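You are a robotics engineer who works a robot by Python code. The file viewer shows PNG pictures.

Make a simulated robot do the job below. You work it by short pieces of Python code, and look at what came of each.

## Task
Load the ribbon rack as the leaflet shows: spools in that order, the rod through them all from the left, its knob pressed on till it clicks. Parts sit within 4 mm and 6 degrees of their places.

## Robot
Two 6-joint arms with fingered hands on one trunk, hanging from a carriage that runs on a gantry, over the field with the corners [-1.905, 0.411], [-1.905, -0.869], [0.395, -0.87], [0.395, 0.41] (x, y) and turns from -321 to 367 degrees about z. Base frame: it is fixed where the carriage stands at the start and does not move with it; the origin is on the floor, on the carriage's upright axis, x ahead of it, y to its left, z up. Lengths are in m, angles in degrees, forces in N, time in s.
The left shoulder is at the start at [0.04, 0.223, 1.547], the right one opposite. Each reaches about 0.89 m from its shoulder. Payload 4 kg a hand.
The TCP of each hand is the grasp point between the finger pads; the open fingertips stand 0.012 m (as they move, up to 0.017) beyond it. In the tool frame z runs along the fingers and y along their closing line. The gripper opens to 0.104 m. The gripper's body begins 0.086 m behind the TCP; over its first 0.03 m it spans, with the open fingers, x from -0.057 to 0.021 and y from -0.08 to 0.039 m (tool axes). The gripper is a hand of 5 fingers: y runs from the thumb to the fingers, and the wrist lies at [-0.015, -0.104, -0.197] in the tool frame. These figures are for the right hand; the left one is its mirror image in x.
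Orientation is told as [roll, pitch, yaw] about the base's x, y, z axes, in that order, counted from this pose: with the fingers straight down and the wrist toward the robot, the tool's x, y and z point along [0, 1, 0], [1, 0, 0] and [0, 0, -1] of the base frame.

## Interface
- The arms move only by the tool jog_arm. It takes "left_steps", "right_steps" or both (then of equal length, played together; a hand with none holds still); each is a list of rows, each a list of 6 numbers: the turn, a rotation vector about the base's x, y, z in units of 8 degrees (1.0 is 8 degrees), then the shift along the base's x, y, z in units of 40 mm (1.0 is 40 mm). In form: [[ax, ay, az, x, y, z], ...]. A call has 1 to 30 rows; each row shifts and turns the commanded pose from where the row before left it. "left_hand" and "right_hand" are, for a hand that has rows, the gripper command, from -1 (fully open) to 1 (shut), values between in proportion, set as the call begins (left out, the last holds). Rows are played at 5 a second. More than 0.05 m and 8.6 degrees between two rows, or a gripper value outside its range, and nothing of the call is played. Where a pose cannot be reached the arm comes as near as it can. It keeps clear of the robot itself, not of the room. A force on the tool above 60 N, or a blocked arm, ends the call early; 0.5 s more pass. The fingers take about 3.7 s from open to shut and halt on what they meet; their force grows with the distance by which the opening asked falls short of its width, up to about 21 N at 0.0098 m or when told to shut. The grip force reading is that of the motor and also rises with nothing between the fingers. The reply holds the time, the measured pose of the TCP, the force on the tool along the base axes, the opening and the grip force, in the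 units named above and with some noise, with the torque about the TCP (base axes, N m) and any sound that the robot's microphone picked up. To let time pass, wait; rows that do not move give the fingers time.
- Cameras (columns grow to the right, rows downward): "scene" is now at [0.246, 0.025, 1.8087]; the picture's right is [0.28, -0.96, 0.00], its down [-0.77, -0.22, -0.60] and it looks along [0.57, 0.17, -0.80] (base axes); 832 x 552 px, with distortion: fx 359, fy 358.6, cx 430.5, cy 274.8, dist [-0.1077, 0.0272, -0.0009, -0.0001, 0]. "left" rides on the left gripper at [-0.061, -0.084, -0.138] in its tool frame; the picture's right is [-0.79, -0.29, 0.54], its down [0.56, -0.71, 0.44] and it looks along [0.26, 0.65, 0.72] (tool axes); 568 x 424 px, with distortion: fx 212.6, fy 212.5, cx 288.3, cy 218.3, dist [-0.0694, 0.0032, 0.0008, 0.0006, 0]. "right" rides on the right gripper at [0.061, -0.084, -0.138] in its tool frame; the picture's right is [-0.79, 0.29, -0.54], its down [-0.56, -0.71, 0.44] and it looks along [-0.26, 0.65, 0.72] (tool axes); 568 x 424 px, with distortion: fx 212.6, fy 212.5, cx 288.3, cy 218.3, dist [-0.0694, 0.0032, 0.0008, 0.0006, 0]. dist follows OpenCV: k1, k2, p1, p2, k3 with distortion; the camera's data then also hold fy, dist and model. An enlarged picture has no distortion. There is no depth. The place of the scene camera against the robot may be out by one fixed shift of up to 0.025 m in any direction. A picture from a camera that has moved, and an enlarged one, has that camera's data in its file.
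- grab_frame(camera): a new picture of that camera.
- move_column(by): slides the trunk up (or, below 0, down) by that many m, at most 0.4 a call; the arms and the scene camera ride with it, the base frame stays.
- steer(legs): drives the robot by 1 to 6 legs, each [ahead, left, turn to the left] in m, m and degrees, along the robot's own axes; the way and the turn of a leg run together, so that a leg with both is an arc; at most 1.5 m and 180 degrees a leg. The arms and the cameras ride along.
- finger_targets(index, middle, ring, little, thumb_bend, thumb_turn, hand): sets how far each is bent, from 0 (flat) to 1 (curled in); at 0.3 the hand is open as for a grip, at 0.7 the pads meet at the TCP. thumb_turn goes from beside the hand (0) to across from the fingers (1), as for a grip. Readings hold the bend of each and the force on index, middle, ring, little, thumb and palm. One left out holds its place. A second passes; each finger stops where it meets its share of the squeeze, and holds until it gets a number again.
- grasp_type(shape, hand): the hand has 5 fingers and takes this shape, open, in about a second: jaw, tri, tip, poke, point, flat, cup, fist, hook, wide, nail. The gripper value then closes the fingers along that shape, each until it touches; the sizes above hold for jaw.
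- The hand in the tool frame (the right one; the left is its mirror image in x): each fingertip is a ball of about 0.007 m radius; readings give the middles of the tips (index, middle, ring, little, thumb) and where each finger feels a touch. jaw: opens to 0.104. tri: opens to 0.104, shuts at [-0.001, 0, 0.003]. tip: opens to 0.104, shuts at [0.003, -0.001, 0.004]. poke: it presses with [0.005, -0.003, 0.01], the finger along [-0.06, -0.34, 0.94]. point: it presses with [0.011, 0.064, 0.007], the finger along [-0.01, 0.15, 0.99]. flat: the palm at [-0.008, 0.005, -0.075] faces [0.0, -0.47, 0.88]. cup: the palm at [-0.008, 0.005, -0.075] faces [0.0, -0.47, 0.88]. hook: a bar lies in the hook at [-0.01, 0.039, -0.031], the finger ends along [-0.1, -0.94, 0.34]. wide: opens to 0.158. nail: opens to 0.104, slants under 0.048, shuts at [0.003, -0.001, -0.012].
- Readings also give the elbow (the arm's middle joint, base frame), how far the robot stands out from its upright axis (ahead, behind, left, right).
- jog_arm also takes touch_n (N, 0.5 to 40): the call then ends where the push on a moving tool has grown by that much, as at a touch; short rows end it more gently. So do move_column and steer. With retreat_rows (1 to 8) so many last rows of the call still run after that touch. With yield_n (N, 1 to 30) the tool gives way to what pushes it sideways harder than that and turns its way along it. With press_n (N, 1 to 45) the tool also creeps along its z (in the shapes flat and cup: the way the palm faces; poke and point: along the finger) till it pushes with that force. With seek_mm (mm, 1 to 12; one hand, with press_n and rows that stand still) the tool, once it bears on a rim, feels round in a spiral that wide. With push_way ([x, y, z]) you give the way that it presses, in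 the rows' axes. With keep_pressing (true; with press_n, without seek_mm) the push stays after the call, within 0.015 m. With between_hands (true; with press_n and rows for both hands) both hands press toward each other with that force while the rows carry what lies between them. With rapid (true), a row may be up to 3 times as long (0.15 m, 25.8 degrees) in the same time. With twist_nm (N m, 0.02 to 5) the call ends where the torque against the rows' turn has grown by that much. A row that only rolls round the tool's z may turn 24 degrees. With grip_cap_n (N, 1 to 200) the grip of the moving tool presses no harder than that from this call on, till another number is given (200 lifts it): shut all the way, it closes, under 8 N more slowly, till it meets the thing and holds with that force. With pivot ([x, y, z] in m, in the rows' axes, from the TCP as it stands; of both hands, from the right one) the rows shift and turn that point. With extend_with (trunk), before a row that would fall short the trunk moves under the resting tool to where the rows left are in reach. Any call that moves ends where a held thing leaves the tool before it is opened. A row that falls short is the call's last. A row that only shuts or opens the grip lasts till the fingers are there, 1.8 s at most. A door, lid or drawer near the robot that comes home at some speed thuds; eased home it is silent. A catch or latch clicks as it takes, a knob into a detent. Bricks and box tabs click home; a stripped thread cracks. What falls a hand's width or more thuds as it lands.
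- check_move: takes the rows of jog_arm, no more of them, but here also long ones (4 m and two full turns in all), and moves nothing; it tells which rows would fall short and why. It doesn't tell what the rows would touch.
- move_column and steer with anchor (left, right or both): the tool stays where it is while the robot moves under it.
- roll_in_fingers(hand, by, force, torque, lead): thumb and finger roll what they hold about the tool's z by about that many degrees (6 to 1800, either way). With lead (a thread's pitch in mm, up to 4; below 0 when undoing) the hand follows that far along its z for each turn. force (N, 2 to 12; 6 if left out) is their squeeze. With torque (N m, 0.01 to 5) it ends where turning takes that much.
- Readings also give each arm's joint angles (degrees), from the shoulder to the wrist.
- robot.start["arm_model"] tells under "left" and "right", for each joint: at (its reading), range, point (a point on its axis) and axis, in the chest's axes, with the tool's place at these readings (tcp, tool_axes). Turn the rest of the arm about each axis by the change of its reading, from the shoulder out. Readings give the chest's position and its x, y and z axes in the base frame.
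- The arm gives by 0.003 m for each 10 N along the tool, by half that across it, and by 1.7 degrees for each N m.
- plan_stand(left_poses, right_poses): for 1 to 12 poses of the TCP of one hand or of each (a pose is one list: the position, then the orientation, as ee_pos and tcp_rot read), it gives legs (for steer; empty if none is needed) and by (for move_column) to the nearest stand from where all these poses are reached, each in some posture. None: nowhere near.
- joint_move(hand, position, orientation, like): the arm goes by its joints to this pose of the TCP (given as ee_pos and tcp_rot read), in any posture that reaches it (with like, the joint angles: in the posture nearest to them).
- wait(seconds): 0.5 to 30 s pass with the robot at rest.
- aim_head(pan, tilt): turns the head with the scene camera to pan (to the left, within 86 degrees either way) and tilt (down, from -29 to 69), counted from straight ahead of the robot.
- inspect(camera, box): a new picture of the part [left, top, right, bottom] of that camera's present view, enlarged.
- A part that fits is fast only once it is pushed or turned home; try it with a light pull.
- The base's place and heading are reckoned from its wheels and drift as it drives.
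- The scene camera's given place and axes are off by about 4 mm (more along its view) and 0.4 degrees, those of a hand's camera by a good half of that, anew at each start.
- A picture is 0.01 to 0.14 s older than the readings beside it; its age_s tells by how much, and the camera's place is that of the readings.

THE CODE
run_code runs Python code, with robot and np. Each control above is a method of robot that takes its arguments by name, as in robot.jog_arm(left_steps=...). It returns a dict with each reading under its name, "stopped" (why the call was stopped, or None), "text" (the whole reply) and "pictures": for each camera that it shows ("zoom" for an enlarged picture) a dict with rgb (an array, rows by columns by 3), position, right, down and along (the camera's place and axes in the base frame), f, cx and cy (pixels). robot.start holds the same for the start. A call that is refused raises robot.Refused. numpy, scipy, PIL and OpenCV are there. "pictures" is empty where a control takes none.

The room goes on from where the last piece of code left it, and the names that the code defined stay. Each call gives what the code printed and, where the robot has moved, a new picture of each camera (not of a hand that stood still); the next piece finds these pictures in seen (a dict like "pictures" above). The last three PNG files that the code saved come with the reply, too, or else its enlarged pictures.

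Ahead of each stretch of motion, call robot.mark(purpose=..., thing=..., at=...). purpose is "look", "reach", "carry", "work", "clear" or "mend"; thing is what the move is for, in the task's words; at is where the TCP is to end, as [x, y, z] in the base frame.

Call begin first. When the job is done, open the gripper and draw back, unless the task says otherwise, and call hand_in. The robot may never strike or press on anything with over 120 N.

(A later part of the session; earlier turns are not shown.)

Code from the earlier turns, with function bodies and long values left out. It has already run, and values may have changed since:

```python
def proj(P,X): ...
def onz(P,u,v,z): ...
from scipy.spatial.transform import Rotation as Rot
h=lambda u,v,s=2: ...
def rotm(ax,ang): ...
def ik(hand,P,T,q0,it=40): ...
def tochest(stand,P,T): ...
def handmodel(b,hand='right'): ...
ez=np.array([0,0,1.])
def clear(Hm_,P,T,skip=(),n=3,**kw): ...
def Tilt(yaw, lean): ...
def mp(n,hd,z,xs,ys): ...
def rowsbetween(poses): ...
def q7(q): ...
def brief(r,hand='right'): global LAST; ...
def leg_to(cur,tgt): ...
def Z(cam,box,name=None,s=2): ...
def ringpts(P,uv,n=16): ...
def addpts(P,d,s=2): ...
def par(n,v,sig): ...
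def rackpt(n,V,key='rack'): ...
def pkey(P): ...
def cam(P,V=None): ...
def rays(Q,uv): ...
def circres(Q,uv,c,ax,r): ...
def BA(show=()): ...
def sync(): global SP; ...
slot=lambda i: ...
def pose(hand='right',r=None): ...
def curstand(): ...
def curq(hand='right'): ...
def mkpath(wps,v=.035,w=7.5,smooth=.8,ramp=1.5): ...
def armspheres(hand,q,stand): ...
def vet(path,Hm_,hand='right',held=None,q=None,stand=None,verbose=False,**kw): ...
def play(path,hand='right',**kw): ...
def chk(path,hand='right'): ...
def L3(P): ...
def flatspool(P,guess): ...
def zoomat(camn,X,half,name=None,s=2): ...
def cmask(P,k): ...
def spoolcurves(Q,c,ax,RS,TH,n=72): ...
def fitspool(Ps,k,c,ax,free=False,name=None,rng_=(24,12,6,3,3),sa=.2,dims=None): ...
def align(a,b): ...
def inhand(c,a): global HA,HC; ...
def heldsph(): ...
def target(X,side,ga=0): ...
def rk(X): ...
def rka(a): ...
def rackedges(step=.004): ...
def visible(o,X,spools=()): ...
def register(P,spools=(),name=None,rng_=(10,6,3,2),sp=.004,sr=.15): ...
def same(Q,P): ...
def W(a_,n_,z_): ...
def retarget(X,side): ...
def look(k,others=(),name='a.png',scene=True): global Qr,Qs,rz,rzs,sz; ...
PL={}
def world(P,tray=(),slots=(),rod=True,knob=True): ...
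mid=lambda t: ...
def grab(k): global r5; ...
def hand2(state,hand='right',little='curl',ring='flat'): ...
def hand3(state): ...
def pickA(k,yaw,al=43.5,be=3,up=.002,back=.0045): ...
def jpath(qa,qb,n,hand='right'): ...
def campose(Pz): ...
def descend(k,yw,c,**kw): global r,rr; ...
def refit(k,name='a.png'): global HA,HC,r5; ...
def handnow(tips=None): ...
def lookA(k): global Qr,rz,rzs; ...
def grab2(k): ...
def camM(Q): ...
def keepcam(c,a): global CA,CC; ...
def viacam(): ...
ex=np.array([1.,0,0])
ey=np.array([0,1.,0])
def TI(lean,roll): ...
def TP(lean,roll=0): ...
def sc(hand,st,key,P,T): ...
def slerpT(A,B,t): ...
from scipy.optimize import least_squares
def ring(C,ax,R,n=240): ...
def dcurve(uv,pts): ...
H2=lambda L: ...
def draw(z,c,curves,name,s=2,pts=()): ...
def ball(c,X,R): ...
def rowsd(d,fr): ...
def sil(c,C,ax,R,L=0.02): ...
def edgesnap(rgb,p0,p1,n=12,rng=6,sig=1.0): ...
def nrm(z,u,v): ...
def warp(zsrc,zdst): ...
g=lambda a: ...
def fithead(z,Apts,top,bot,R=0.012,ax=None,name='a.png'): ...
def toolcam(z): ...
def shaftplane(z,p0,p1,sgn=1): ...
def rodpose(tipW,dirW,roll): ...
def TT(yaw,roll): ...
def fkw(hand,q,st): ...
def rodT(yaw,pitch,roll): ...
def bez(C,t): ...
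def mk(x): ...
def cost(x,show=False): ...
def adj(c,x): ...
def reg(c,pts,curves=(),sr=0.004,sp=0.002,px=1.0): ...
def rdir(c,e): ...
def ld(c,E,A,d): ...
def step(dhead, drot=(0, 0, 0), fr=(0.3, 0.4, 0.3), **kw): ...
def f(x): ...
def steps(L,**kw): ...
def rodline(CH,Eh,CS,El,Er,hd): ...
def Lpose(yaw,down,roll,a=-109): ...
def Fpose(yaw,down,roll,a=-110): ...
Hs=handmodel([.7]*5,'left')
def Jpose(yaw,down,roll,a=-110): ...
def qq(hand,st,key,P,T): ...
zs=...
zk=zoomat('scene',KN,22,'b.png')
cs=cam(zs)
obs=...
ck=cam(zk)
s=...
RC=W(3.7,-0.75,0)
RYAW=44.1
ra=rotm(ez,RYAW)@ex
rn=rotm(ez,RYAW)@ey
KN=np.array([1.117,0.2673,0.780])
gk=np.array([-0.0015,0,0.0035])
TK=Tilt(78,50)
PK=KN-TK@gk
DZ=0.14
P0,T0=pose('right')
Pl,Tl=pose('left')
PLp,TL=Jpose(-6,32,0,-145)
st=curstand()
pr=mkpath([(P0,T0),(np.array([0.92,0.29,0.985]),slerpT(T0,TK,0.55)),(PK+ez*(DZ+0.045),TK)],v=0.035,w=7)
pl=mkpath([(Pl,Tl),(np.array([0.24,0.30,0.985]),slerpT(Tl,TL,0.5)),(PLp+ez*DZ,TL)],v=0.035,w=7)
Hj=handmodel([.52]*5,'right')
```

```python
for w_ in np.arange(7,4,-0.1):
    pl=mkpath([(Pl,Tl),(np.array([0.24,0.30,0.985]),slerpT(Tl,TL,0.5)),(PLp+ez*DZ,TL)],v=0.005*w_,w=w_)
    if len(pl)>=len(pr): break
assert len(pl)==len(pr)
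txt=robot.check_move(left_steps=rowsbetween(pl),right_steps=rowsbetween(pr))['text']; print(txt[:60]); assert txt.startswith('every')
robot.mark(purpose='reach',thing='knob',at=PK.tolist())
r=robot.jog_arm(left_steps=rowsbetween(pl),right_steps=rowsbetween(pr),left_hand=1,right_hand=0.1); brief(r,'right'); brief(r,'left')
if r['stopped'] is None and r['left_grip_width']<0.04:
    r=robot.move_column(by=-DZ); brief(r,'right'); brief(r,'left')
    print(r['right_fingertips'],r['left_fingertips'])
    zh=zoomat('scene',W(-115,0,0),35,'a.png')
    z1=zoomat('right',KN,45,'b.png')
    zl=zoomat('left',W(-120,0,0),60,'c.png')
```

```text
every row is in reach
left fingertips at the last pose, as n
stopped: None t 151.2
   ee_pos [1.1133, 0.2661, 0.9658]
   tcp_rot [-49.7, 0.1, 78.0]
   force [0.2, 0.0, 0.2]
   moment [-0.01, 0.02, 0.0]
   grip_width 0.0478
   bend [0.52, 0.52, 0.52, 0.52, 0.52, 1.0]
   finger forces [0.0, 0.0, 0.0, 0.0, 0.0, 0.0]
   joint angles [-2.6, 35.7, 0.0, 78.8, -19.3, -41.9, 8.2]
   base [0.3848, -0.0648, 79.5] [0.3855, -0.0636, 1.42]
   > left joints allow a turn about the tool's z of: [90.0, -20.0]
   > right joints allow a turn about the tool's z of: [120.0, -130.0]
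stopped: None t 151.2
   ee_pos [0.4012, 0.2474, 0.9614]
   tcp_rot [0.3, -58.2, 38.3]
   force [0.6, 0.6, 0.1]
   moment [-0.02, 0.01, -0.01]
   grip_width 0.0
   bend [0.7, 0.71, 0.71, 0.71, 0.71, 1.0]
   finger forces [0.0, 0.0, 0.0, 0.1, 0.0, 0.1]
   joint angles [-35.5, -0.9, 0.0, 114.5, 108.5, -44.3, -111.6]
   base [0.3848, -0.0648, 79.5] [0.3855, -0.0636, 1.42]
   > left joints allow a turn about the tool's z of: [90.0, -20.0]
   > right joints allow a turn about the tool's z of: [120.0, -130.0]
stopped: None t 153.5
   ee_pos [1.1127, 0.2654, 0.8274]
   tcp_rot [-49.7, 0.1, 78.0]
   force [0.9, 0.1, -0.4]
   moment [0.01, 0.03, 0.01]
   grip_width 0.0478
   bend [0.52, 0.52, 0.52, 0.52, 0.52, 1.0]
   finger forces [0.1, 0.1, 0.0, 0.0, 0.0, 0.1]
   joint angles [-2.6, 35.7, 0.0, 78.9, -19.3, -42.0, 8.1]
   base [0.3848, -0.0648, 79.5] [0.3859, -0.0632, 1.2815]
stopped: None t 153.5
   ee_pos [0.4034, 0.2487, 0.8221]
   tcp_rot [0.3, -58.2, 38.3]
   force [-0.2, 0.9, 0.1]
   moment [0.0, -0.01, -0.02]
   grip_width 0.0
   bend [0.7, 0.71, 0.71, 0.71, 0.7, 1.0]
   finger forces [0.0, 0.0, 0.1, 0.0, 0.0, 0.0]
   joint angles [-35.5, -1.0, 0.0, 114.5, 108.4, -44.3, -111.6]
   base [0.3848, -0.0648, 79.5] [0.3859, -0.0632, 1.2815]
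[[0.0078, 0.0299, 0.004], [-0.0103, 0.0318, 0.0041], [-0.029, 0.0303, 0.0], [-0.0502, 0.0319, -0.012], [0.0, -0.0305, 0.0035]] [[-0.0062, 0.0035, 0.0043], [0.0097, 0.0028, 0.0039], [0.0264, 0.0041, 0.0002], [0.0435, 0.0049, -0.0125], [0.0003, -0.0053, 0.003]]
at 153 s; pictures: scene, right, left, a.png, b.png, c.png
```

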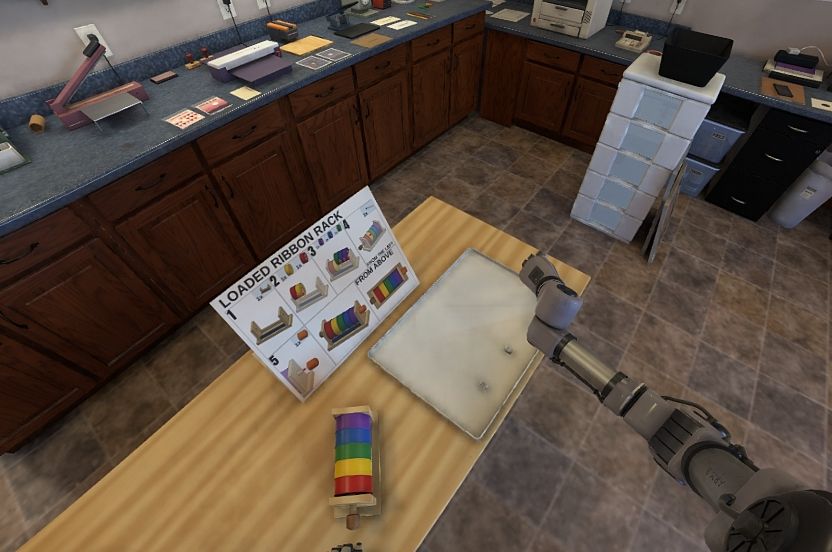

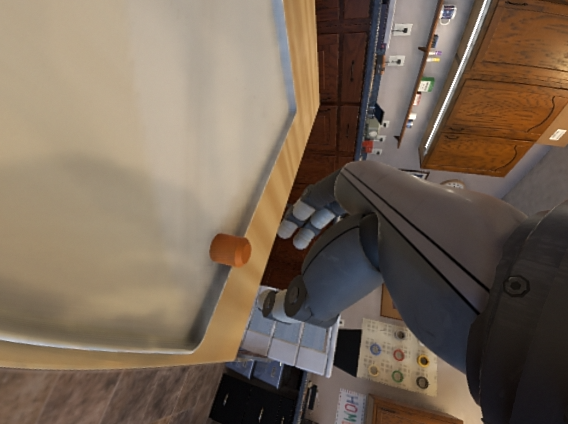

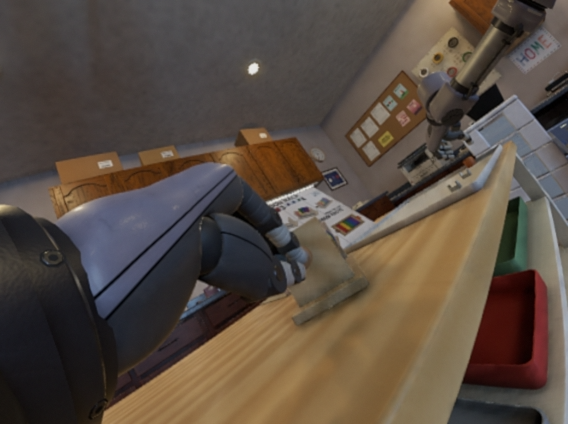

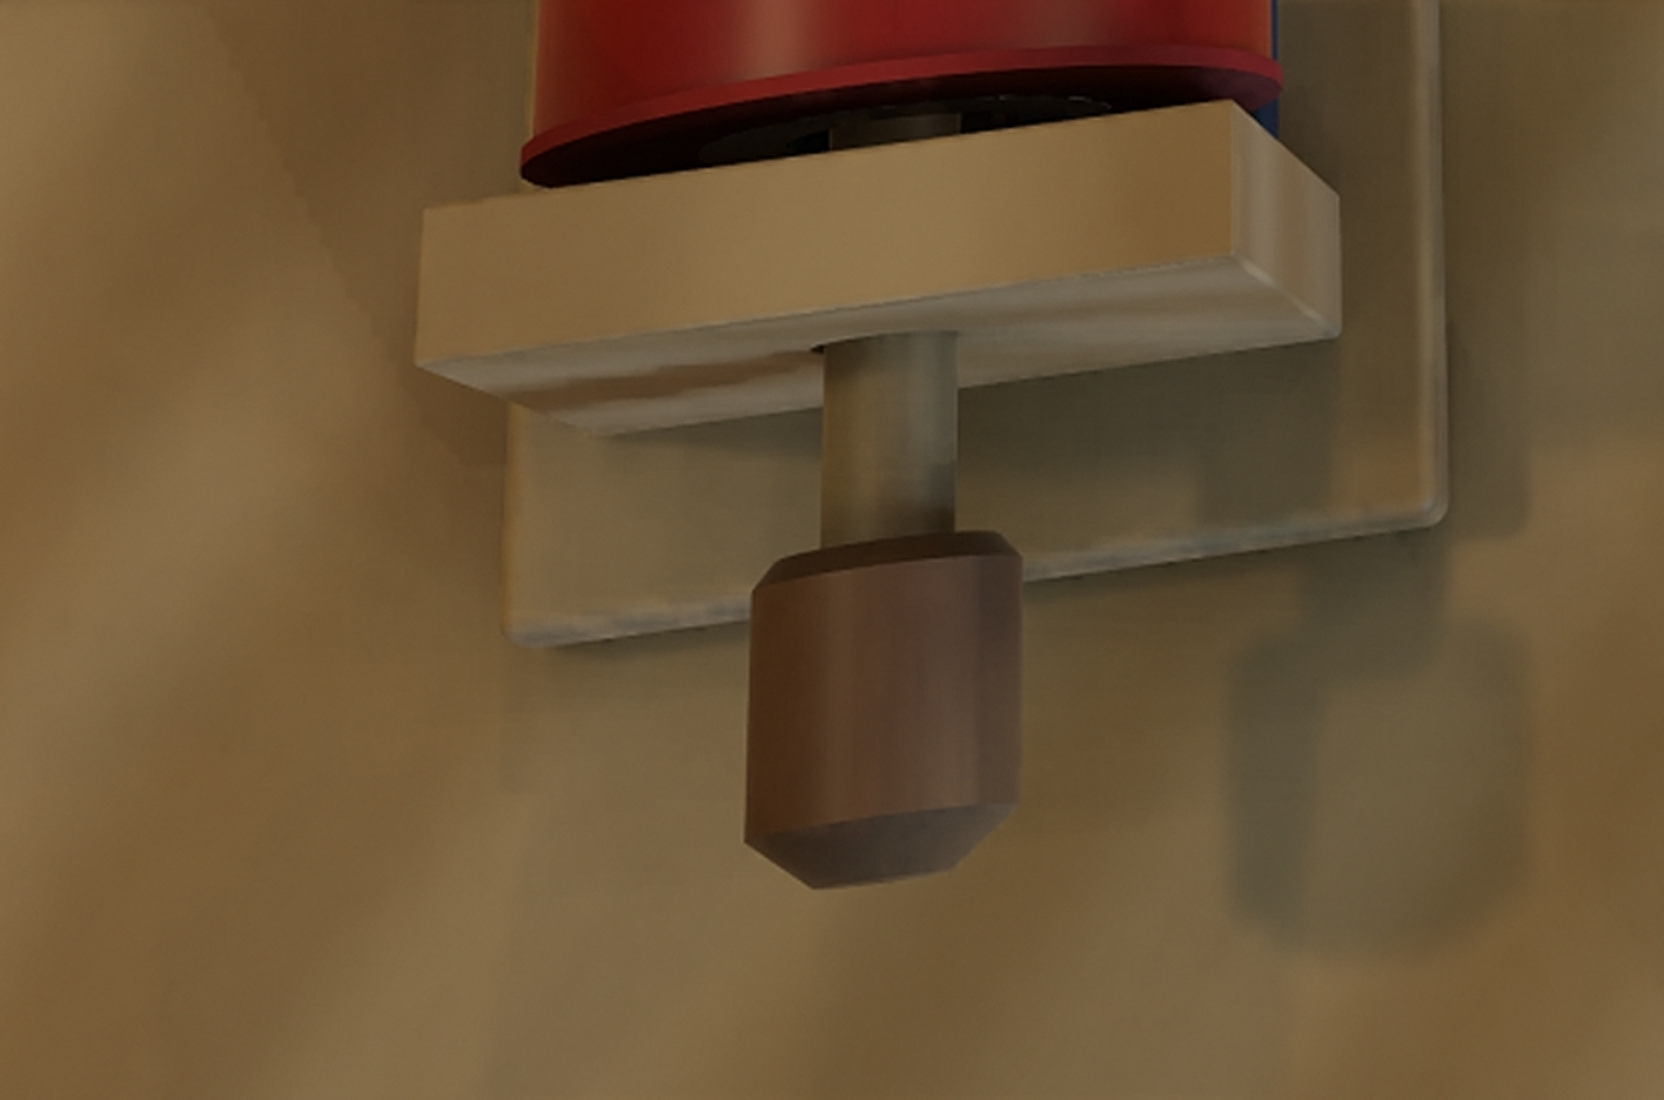

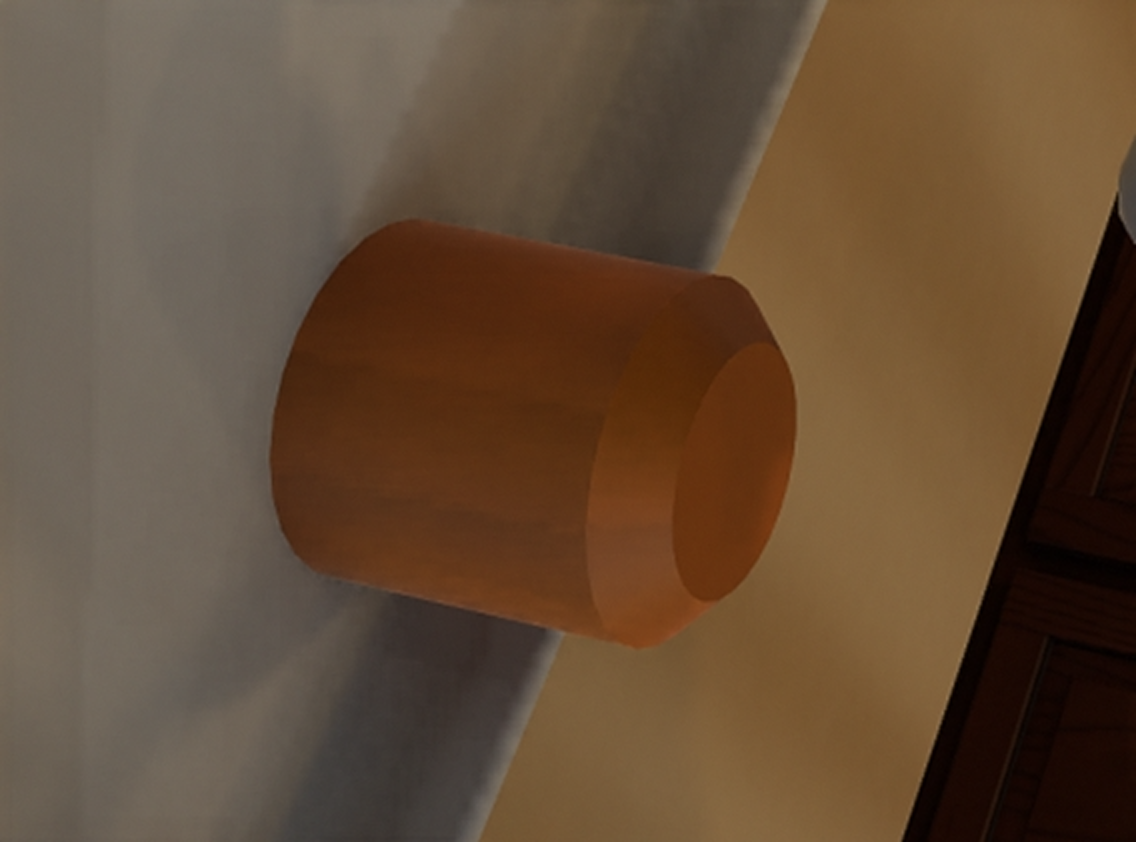

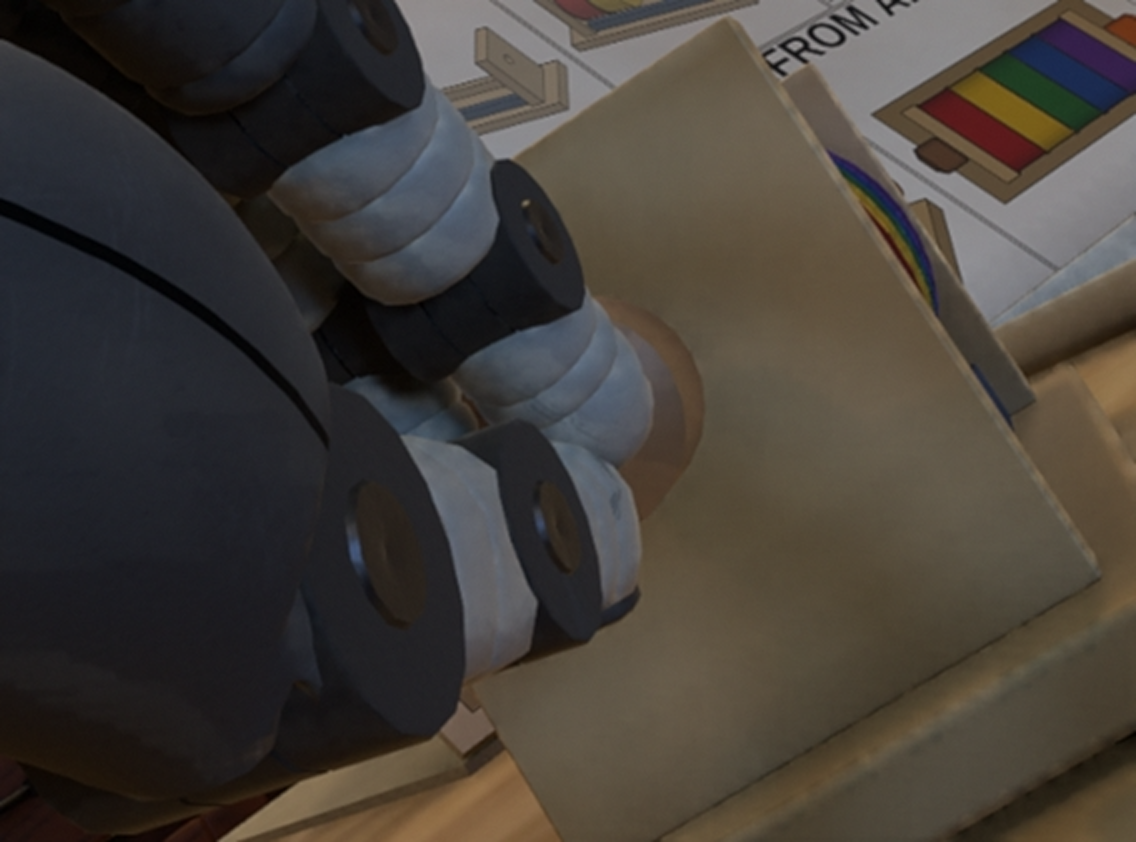

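```python
def ringfit(c,sets,ax,x0,zfix=None):
    def f(x):
        return np.concatenate([dcurve(proj(c,ring(x[:3]+ax*t,ax,R)),H2(p)) for t,R,p in sets])
    s=least_squares(f,x0,x_scale=1e-3); print('res',np.round(s.fun,1)); return s.x
c1=cam(z1); Pc,Tc=campose(z1)
kb=ringfit(c1,[(0,0.013,[(405,220),(365,238),(325,283),(293,345),(274,420),(271,480),(285,540),(312,568)]),(0.024,0.013,[(715,274),(675,298),(640,345),(608,410),(590,480),(586,545),(600,615),(635,648)]),(0.028,0.009,[(760,343),(720,370),(690,425),(674,495),(680,570),(708,601),(750,568),(780,505),(796,430),(788,365)])],ez,[1.117,0.267,0.7645])
print('knob base',kb,'rel hand',np.round((kb-Pc)*1000,1),Pc)
cl=cam(zl)
xl=reg(cl,[(W(-84.3,-35.8,29.2),(730,16)),(W(-84.3,-35.8,-48.2),(1098,579)),(W(72.7,-35.8,29.2),(808,63)),(W(72.7,-35.8,-48.2),(1034,402))],[(np.array([W(-84.3,35.8,-48),W(-84.3,35.8,29)]),[(475,688),(560,840)]),(np.array([W(-84.3,35.8,-48.2),W(-84.3,-35.8,-48.2)]),[(660,840)]),(np.array([W(-84.3,35.8,29.2),W(-84.3,-35.8,29.2)]),[(515,158)])])
Pl,Tl=pose('left'); CL=adj(cl,xl); Rr=Rot.from_rotvec(xl[:3]).as_matrix()
Plc=np.array(zl['position'])-Tl@np.array([-0.061,-0.084,-0.138])
for t in LAST['left_fingertips']: print(rk(CL['position']+Rr@(Plc+Tl@np.array(t)-np.array(cl['position']))),rk(Pl+Tl@np.array(t)))
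zh=Z('scene',[315,497,390,552],'a.png')
```

```text
res [0.1 0.4 0.  0.1 0.2 0.3 1.1 0.3 0.6 1.  1.3 0.1 0.4 0.  0.3 0.2 0.5 0.  0.5 0.  1.4 0.2 0.9 0.8 0.  0. ]
knob base [1.1159 0.266  0.7653] rel hand [  1.9   1.  -62.5] [1.114  0.265  0.8278]
reg [-1.1 -0.9 -1.8 -0.3 -0.6  0.6] [-0.4  0.7  1.7 -0.6  0.4  0.6  0.  -0.6  2.   0.5  1.4  0.5]
[-151.5   -8.9    3.1] [-150.7   -9.     0.7]
[-150.7    7.     2.7] [-149.8    6.9    0.3]
[-151.5   23.9    5.8] [-150.7   23.7    3.4]
[-160.1   41.9   13.2] [-159.3   41.7   10.8]
[-156.6   -1.8   -3.7] [-155.7   -2.    -6.1]
at 153 s; pictures: a.png
```

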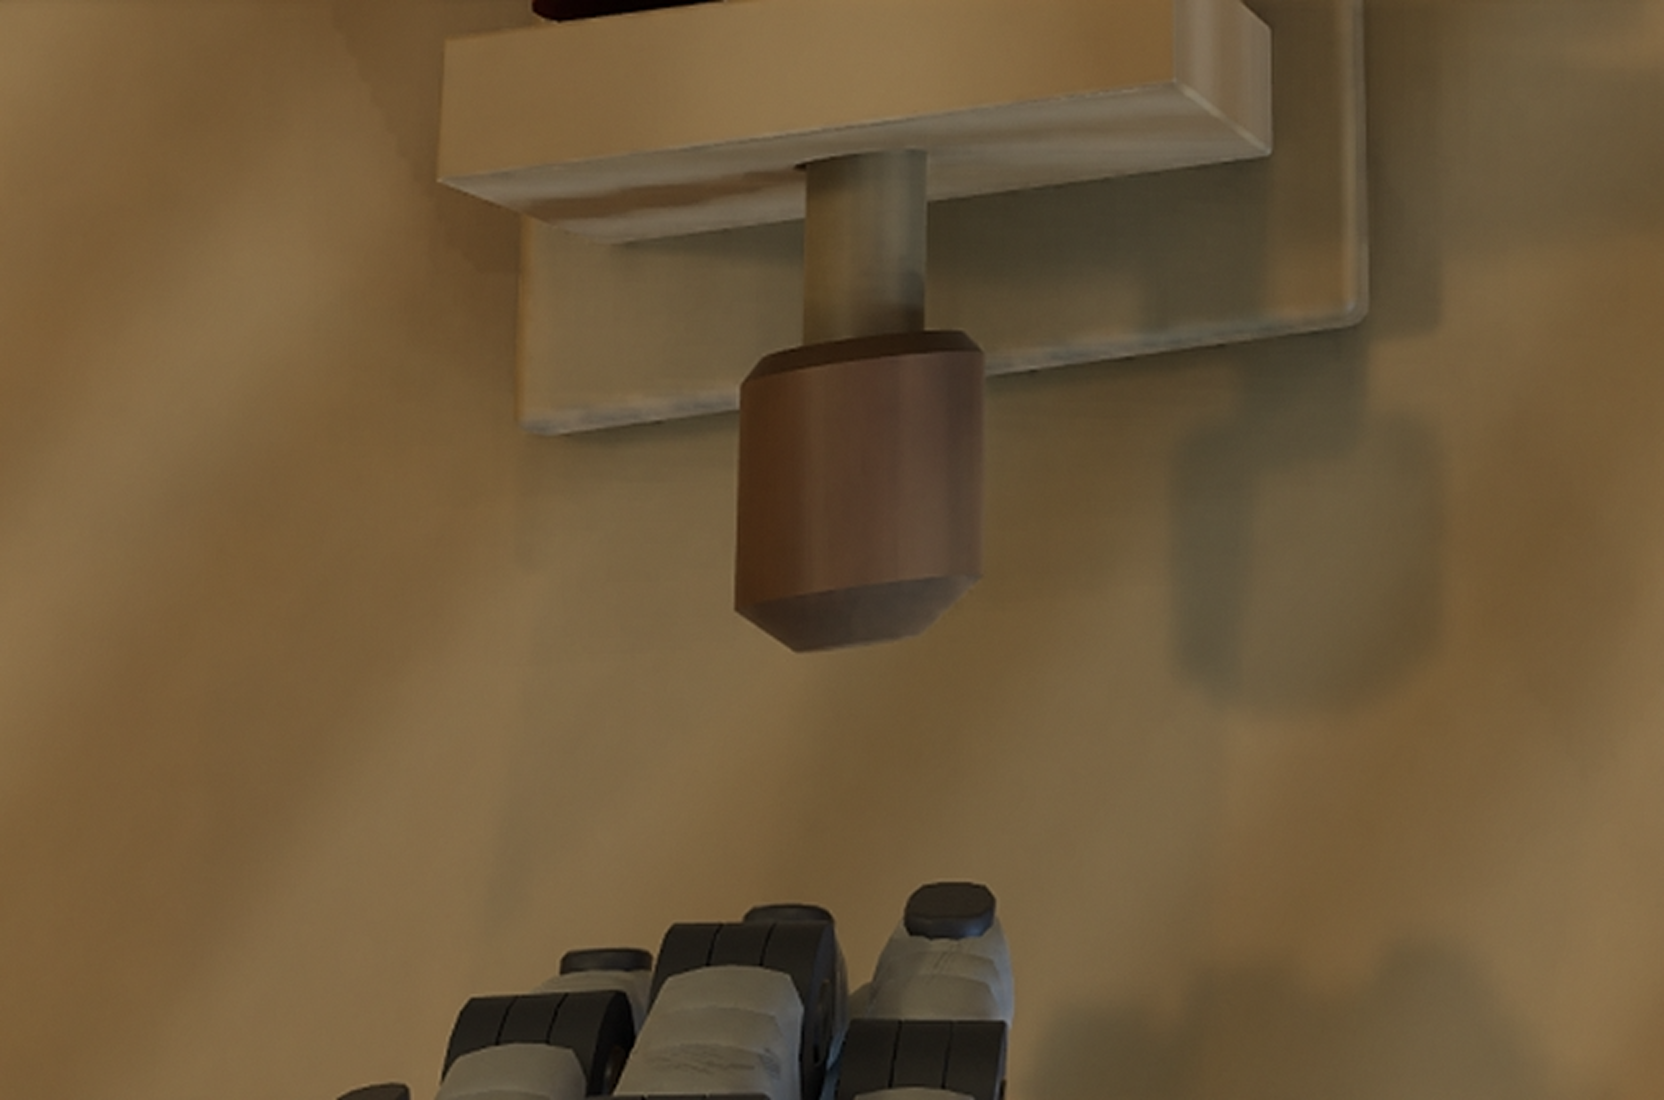

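```python
dR=kb+ez*0.0165-Tc@gk-Pc; print(dR)
fr_xy=[.4,.35,.25,0,0,0,0,0,0,0]; fr_z=[.1,.13,.13,.13,.13,.13,.13,.12,0,0]
la=[4,5,5,4,4,4,4,3,2,2]
rr=[[0,0,0,dR[0]*a/0.04,dR[1]*a/0.04,dR[2]*b/0.04] for a,b in zip(fr_xy,fr_z)]
rl=[[0,0,0]+list((ra*d+rn*1.0*a-ez*2.0*a)/40) for a,d in zip(fr_xy,la)]
robot.mark(purpose='work',thing='rod',at=(Pl+ra*0.037).tolist())
r=robot.jog_arm(left_steps=rl,right_steps=rr,touch_n=5); brief(r,'left'); brief(r,'right')
zh=zoomat('scene',W(-95,0,0),30,'a.png')
z1=zoomat('right',KN,45,'b.png')
zt=zoomat('scene',W(90,0,0),30,'c.png')
```

```text
[-0.0017  0.0017 -0.0449]
stopped: None t 156.6
   ee_pos [0.4284, 0.2736, 0.8195]
   tcp_rot [0.2, -58.2, 38.4]
   force [-0.5, -0.3, 0.0]
   moment [-0.01, 0.01, 0.04]
   grip_width 0.0
   bend [0.71, 0.71, 0.71, 0.71, 0.7, 1.0]
   finger forces [0.0, 0.0, 0.0, 0.1, 0.0, 0.0]
   joint angles [-30.9, -6.1, 0.0, 112.0, 101.2, -45.5, -108.1]
   base [0.3848, -0.0648, 79.5] [0.3859, -0.0634, 1.2815]
   > right_touch: [[0.012, 0.0324, 0.0119], -, -, -, -]
   > left joints allow a turn about the tool's z of: [80.0, -10.0]
   > right joints allow a turn about the tool's z of: [90.0, -110.0]
stopped: None t 156.6
   ee_pos [1.1124, 0.2684, 0.7816]
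   tcp_rot [-49.7, 0.0, 78.0]
   force [-0.1, 0.8, 1.5]
   moment [0.07, 0.01, 0.04]
   grip_width 0.0462
   bend [0.52, 0.52, 0.52, 0.52, 0.52, 1.0]
   finger forces [2.0, 0.1, 0.1, 0.1, 0.0, 0.0]
   joint angles [0.4, 31.4, 0.0, 68.3, -27.6, -34.2, 13.0]
   base [0.3848, -0.0648, 79.5] [0.3859, -0.0634, 1.2815]
   > right_touch: [[0.012, 0.0324, 0.0119], -, -, -, -]
   > left joints allow a turn about the tool's z of: [80.0, -10.0]
   > right joints allow a turn about the tool's z of: [90.0, -110.0]
at 157 s; pictures: scene, right, left, a.png, b.png, c.png
```

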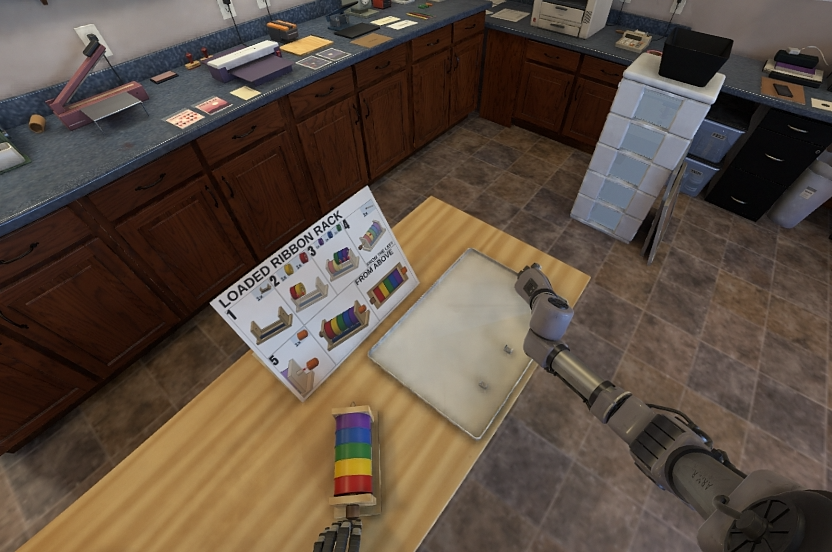

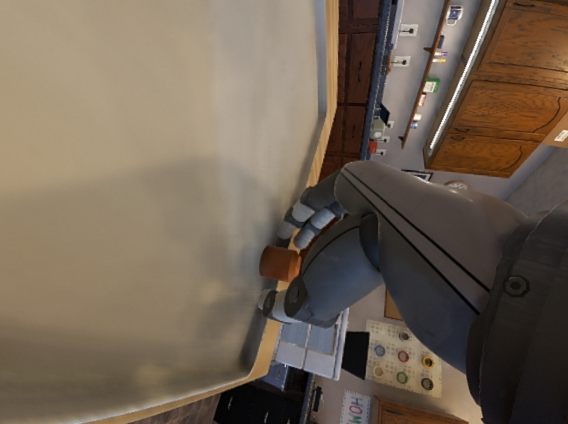

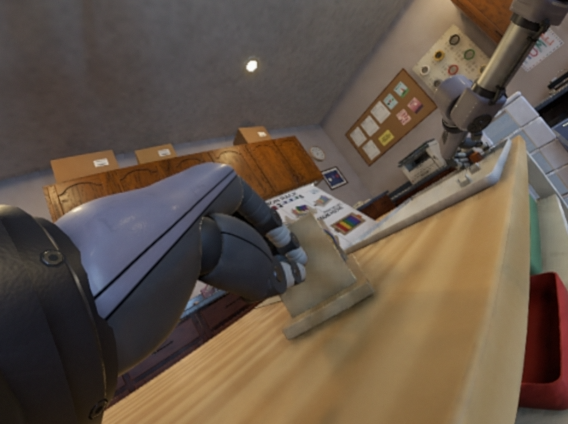

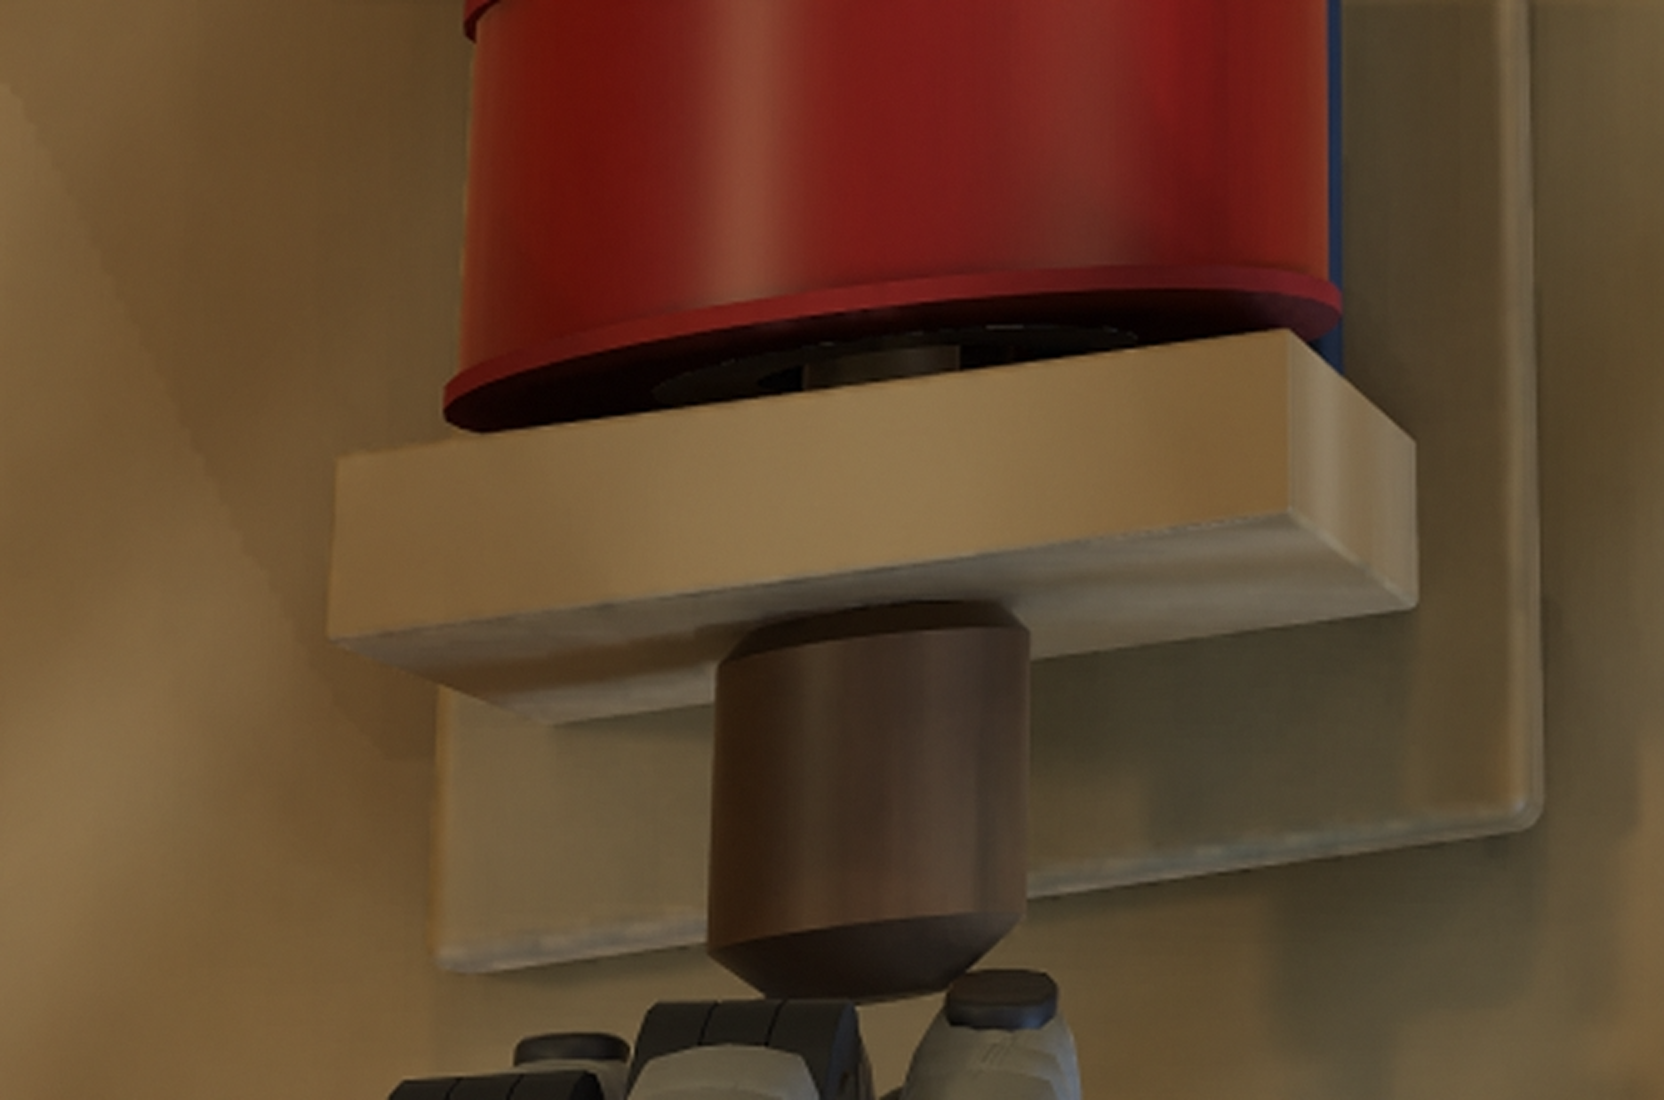

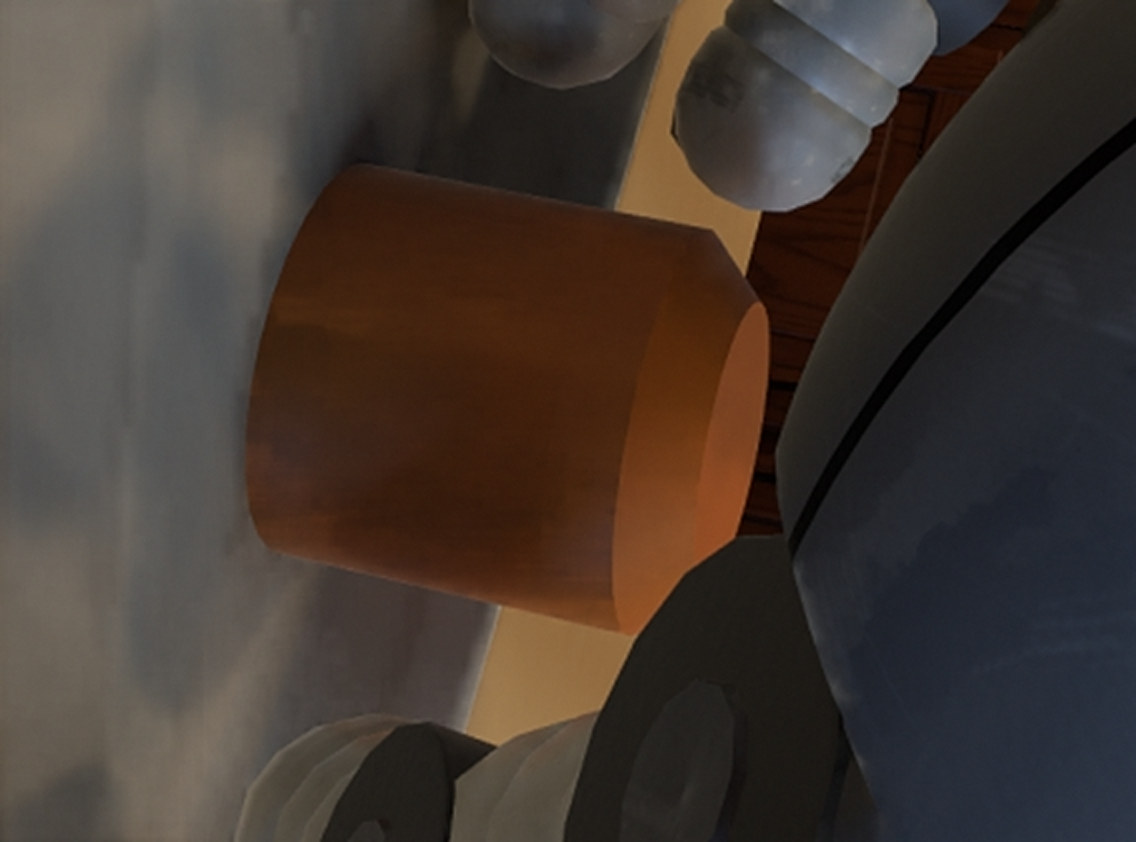

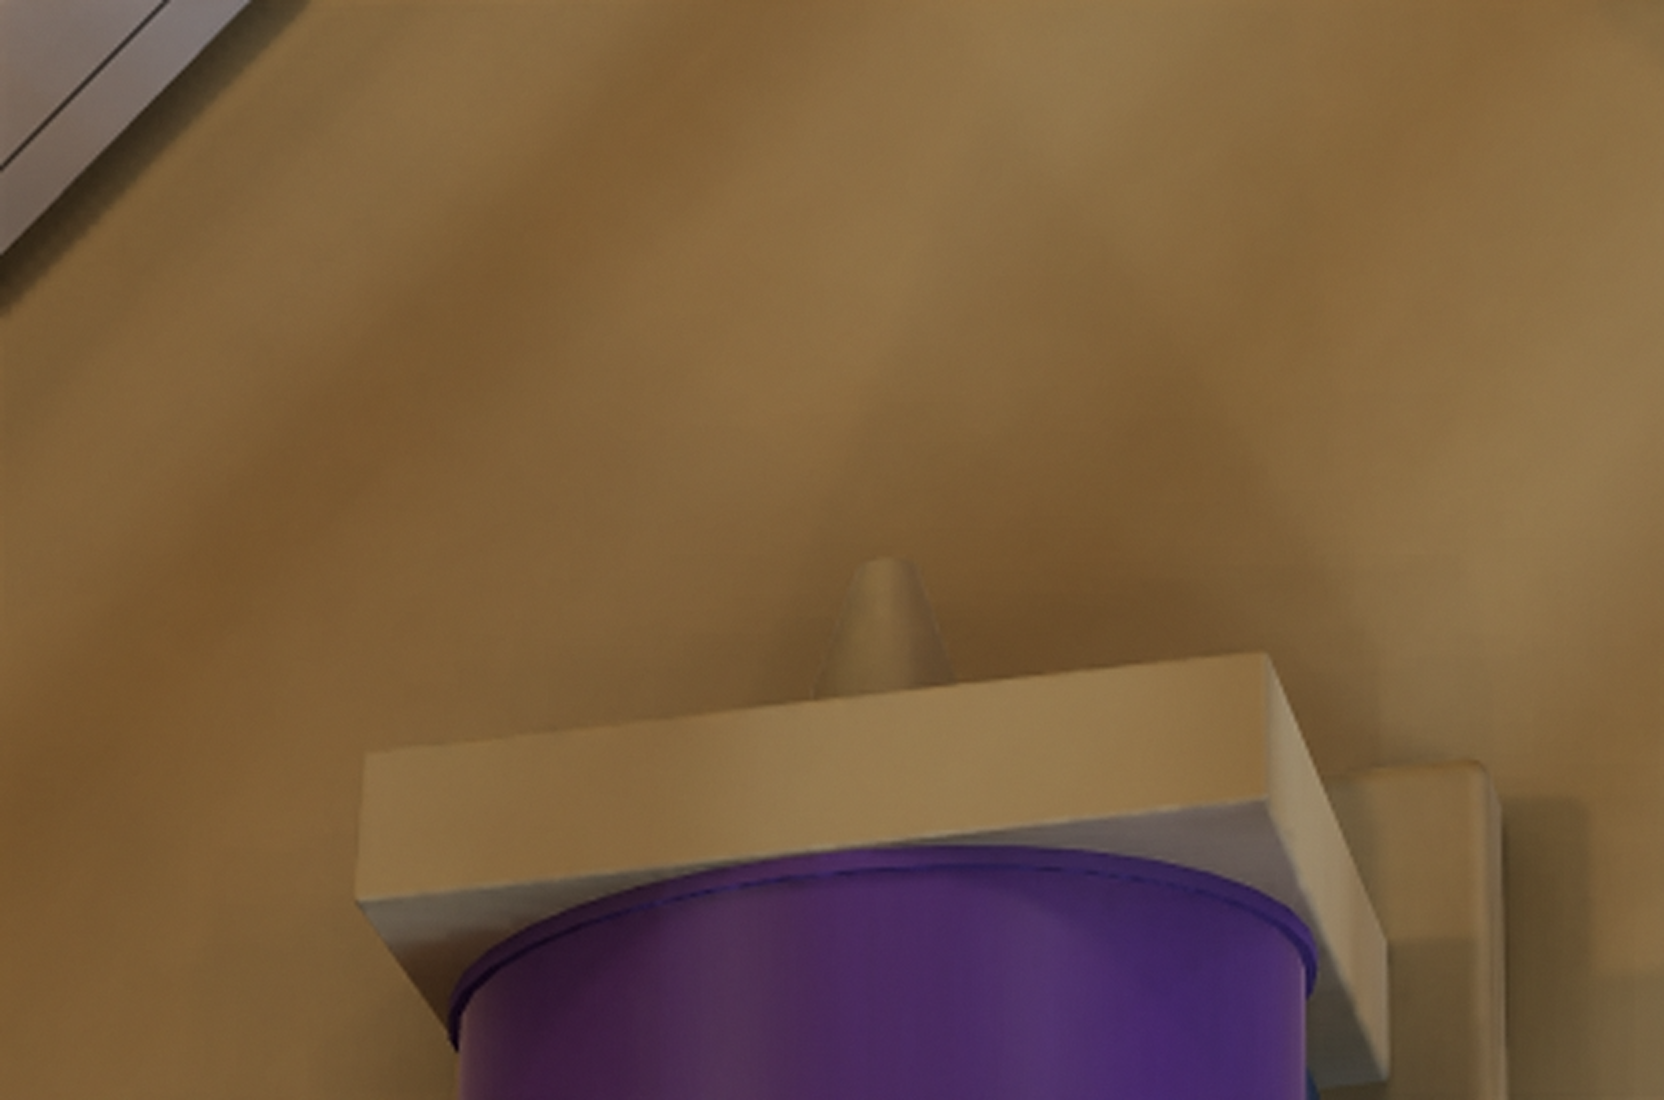

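```python
c1=cam(z1); Pc,Tc=campose(z1)
def knobfit(z,c,sets,edges,ax0,x0,free=False,R=0.013,name=None):
    E=np.concatenate([edgesnap(z['rgb'],h(*a,2),h(*b,2),n=8,rng=3) for a,b in edges]) if edges else np.zeros((0,2))
    u=np.cross(ax0,[0.3,0.5,0.1]);u/=np.linalg.norm(u);v=np.cross(ax0,u)
    def AX(x):
        a=ax0+(u*x[3]+v*x[4])*50*free; return a/np.linalg.norm(a)
    def f(x):
        ax=AX(x); ss=sil(c,x[:3],ax,R,0.024)
        return np.concatenate([0.5*dcurve(proj(c,ring(x[:3]+ax*t,ax,R_)),H2(p)) for t,R_,p in sets]+[np.minimum(dcurve(proj(c,ss[0]),E),dcurve(proj(c,ss[1]),E)),x[3:]])
    s=least_squares(f,np.r_[x0,0,0],x_scale=1e-3,loss='soft_l1',f_scale=0.5); print('res',np.round(s.fun,1))
    ax=AX(s.x)
    if name: draw(z,c,[ring(s.x[:3]+ax*t,ax,R_) for t,R_ in ((0,.013),(.024,.013),(.028,.009))],name)
    return s.x[:3],ax
kb,ka=knobfit(z1,c1,[(0,0.013,[(350,166),(322,192),(290,255),(263,335),(248,420),(247,480),(258,530),(272,549)]),(0.024,0.013,[(680,262),(652,335),(628,440),(615,520),(612,580),(620,625)]),(0.028,0.009,[(757,302),(735,335),(712,400),(699,480),(770,350),(762,425),(745,505)])],[((385,170),(690,225)),((300,557),(600,625))],ez,kb,name='a.png')
print(kb,np.round((kb-Pc)*1000,1))
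lat=np.cross(Tc[:,1],ez)
for t in LAST['right_fingertips']+[[0.012,0.0324,0.0119]]:
    X=Pc+Tc@np.array(t)-kb; print('lat,y,h',np.round(np.array([X@lat,X@Tc[:,1],X[2]])*1000,1))
ct=cam(zt); xt=reg(ct,[(W(84.3,35.8,29.2),(366,752)),(W(84.3,-35.8,29.2),(1269,651)),(W(72.7,35.8,29.2),(355,904)),(W(72.7,-35.8,29.2),(1268,798))]); print('tip',rk(onz(adj(ct,xt),*h(885,568,2),RC[2]-0.0007)),rk(onz(ct,*h(885,568,2),RC[2]-0.0007)))
chh=cam(zh); xt=reg(chh,[(W(-84.3,35.8,29.2),(327,640)),(W(-84.3,-35.8,29.2),(1290,509)),(W(-72.7,35.8,29.2),(336,457)),(W(-72.7,-35.8,29.2),(1288,328)),(W(-84.3,-35.8,-48.2),(1417,607))]); print('head underside',rk(onz(adj(chh,xt),*h(875,605,2),RC[2]+0.009)),'edge',rk(onz(adj(chh,xt),*h(875,634,2),RC[2]+0.011)))
```

```text
res [0.1 0.2 0.3 0.  0.2 0.1 0.1 0.  0.2 0.2 0.4 0.1 0.3 0.1 0.  0.1 0.8 0.2 0.2 0.1 0.1 0.2 0.1 0.1 0.2 0.3 1.6 0.2 0.2 0.8 0.7 1.7 0.6 0.6 0.2 0.1 0.  0.  0. ]
[1.1149 0.2676 0.7632] [  3.6  -1.  -16.7]
lat,y,h [-5.2 30.3  7. ]
lat,y,h [ 6.  32.  21.9]
lat,y,h [15.  30.5 38.8]
lat,y,h [19.6 32.1 62.7]
lat,y,h [ -1.1 -30.3  14.4]
lat,y,h [-2.4 32.6 -0.1]
reg [ 0.2  0.1 -0.2  0.1  0.6 -1.3] [-0.3  0.7 -0.6  0.2  0.7 -0.8  0.2  0. ]
tip [105.1   0.2  -0.7] [105.   -0.   -0.7]
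reg [ 1.9 -0.2 -1.8 -0.1 -0.9 -0.8] [-0.4  0.1 -0.   0.1  0.5 -0.1  0.4  0.5 -0.5 -0.4]
head underside [-84.8  -1.3   9. ] edge [-86.9  -1.7  11. ]
at 157 s; pictures: a.png
```

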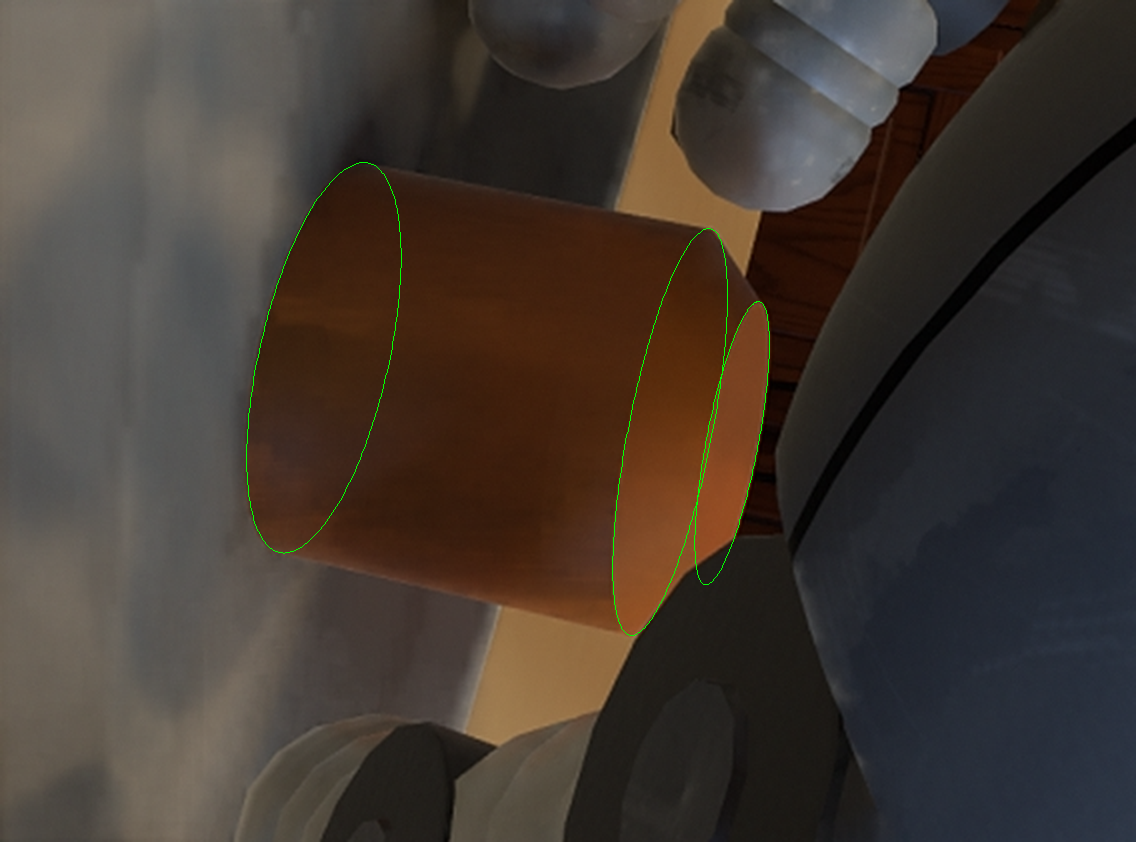

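```python
robot.mark(purpose='reach',thing='knob',at=(Pc+ez*0.0013).tolist())
r=robot.jog_arm(right_steps=[[0,0,0,0,0,0.0013/0.04]]+[[0]*6]*6,right_hand=0.64); brief(r,'right'); print(r['right_fingertips'],r['right_gripper_force'])
z1=zoomat('right',KN,45,'b.png')
```

```text
stopped: None t 158.5
   ee_pos [1.1133, 0.2693, 0.7826]
   tcp_rot [-49.7, 0.1, 78.0]
   force [-0.8, 0.3, 0.0]
   moment [0.0, 0.02, 0.01]
   grip_width 0.0211
   bend [0.63, 0.62, 0.67, 0.67, 0.61, 1.0]
   finger forces [2.5, 1.3, 0.1, 0.0, 3.7, 0.0]
   joint angles [0.4, 31.5, 0.0, 68.4, -27.3, -34.4, 12.7]
   base [0.3848, -0.0648, 79.5] [0.3859, -0.0635, 1.2815]
   > left_mean force: [-0.57, -0.85, -0.06]
   > right_mean force: [-0.02, 0.21, 0.35]
   > right_touch: [[0.0068, 0.0113, 0.0043], [-0.0089, 0.0123, 0.0024], -, -, [0.0003, -0.0134, 0.0021]]
   > right joints allow a turn about the tool's z of: [90.0, -110.0]
[[0.007, 0.0162, 0.0041], [-0.0101, 0.0187, 0.0027], [-0.0269, 0.0116, 0.0], [-0.0458, 0.0121, -0.0124], [0.0001, -0.0188, 0.0025]] 5.6
at 158 s; pictures: scene, right, b.png
```

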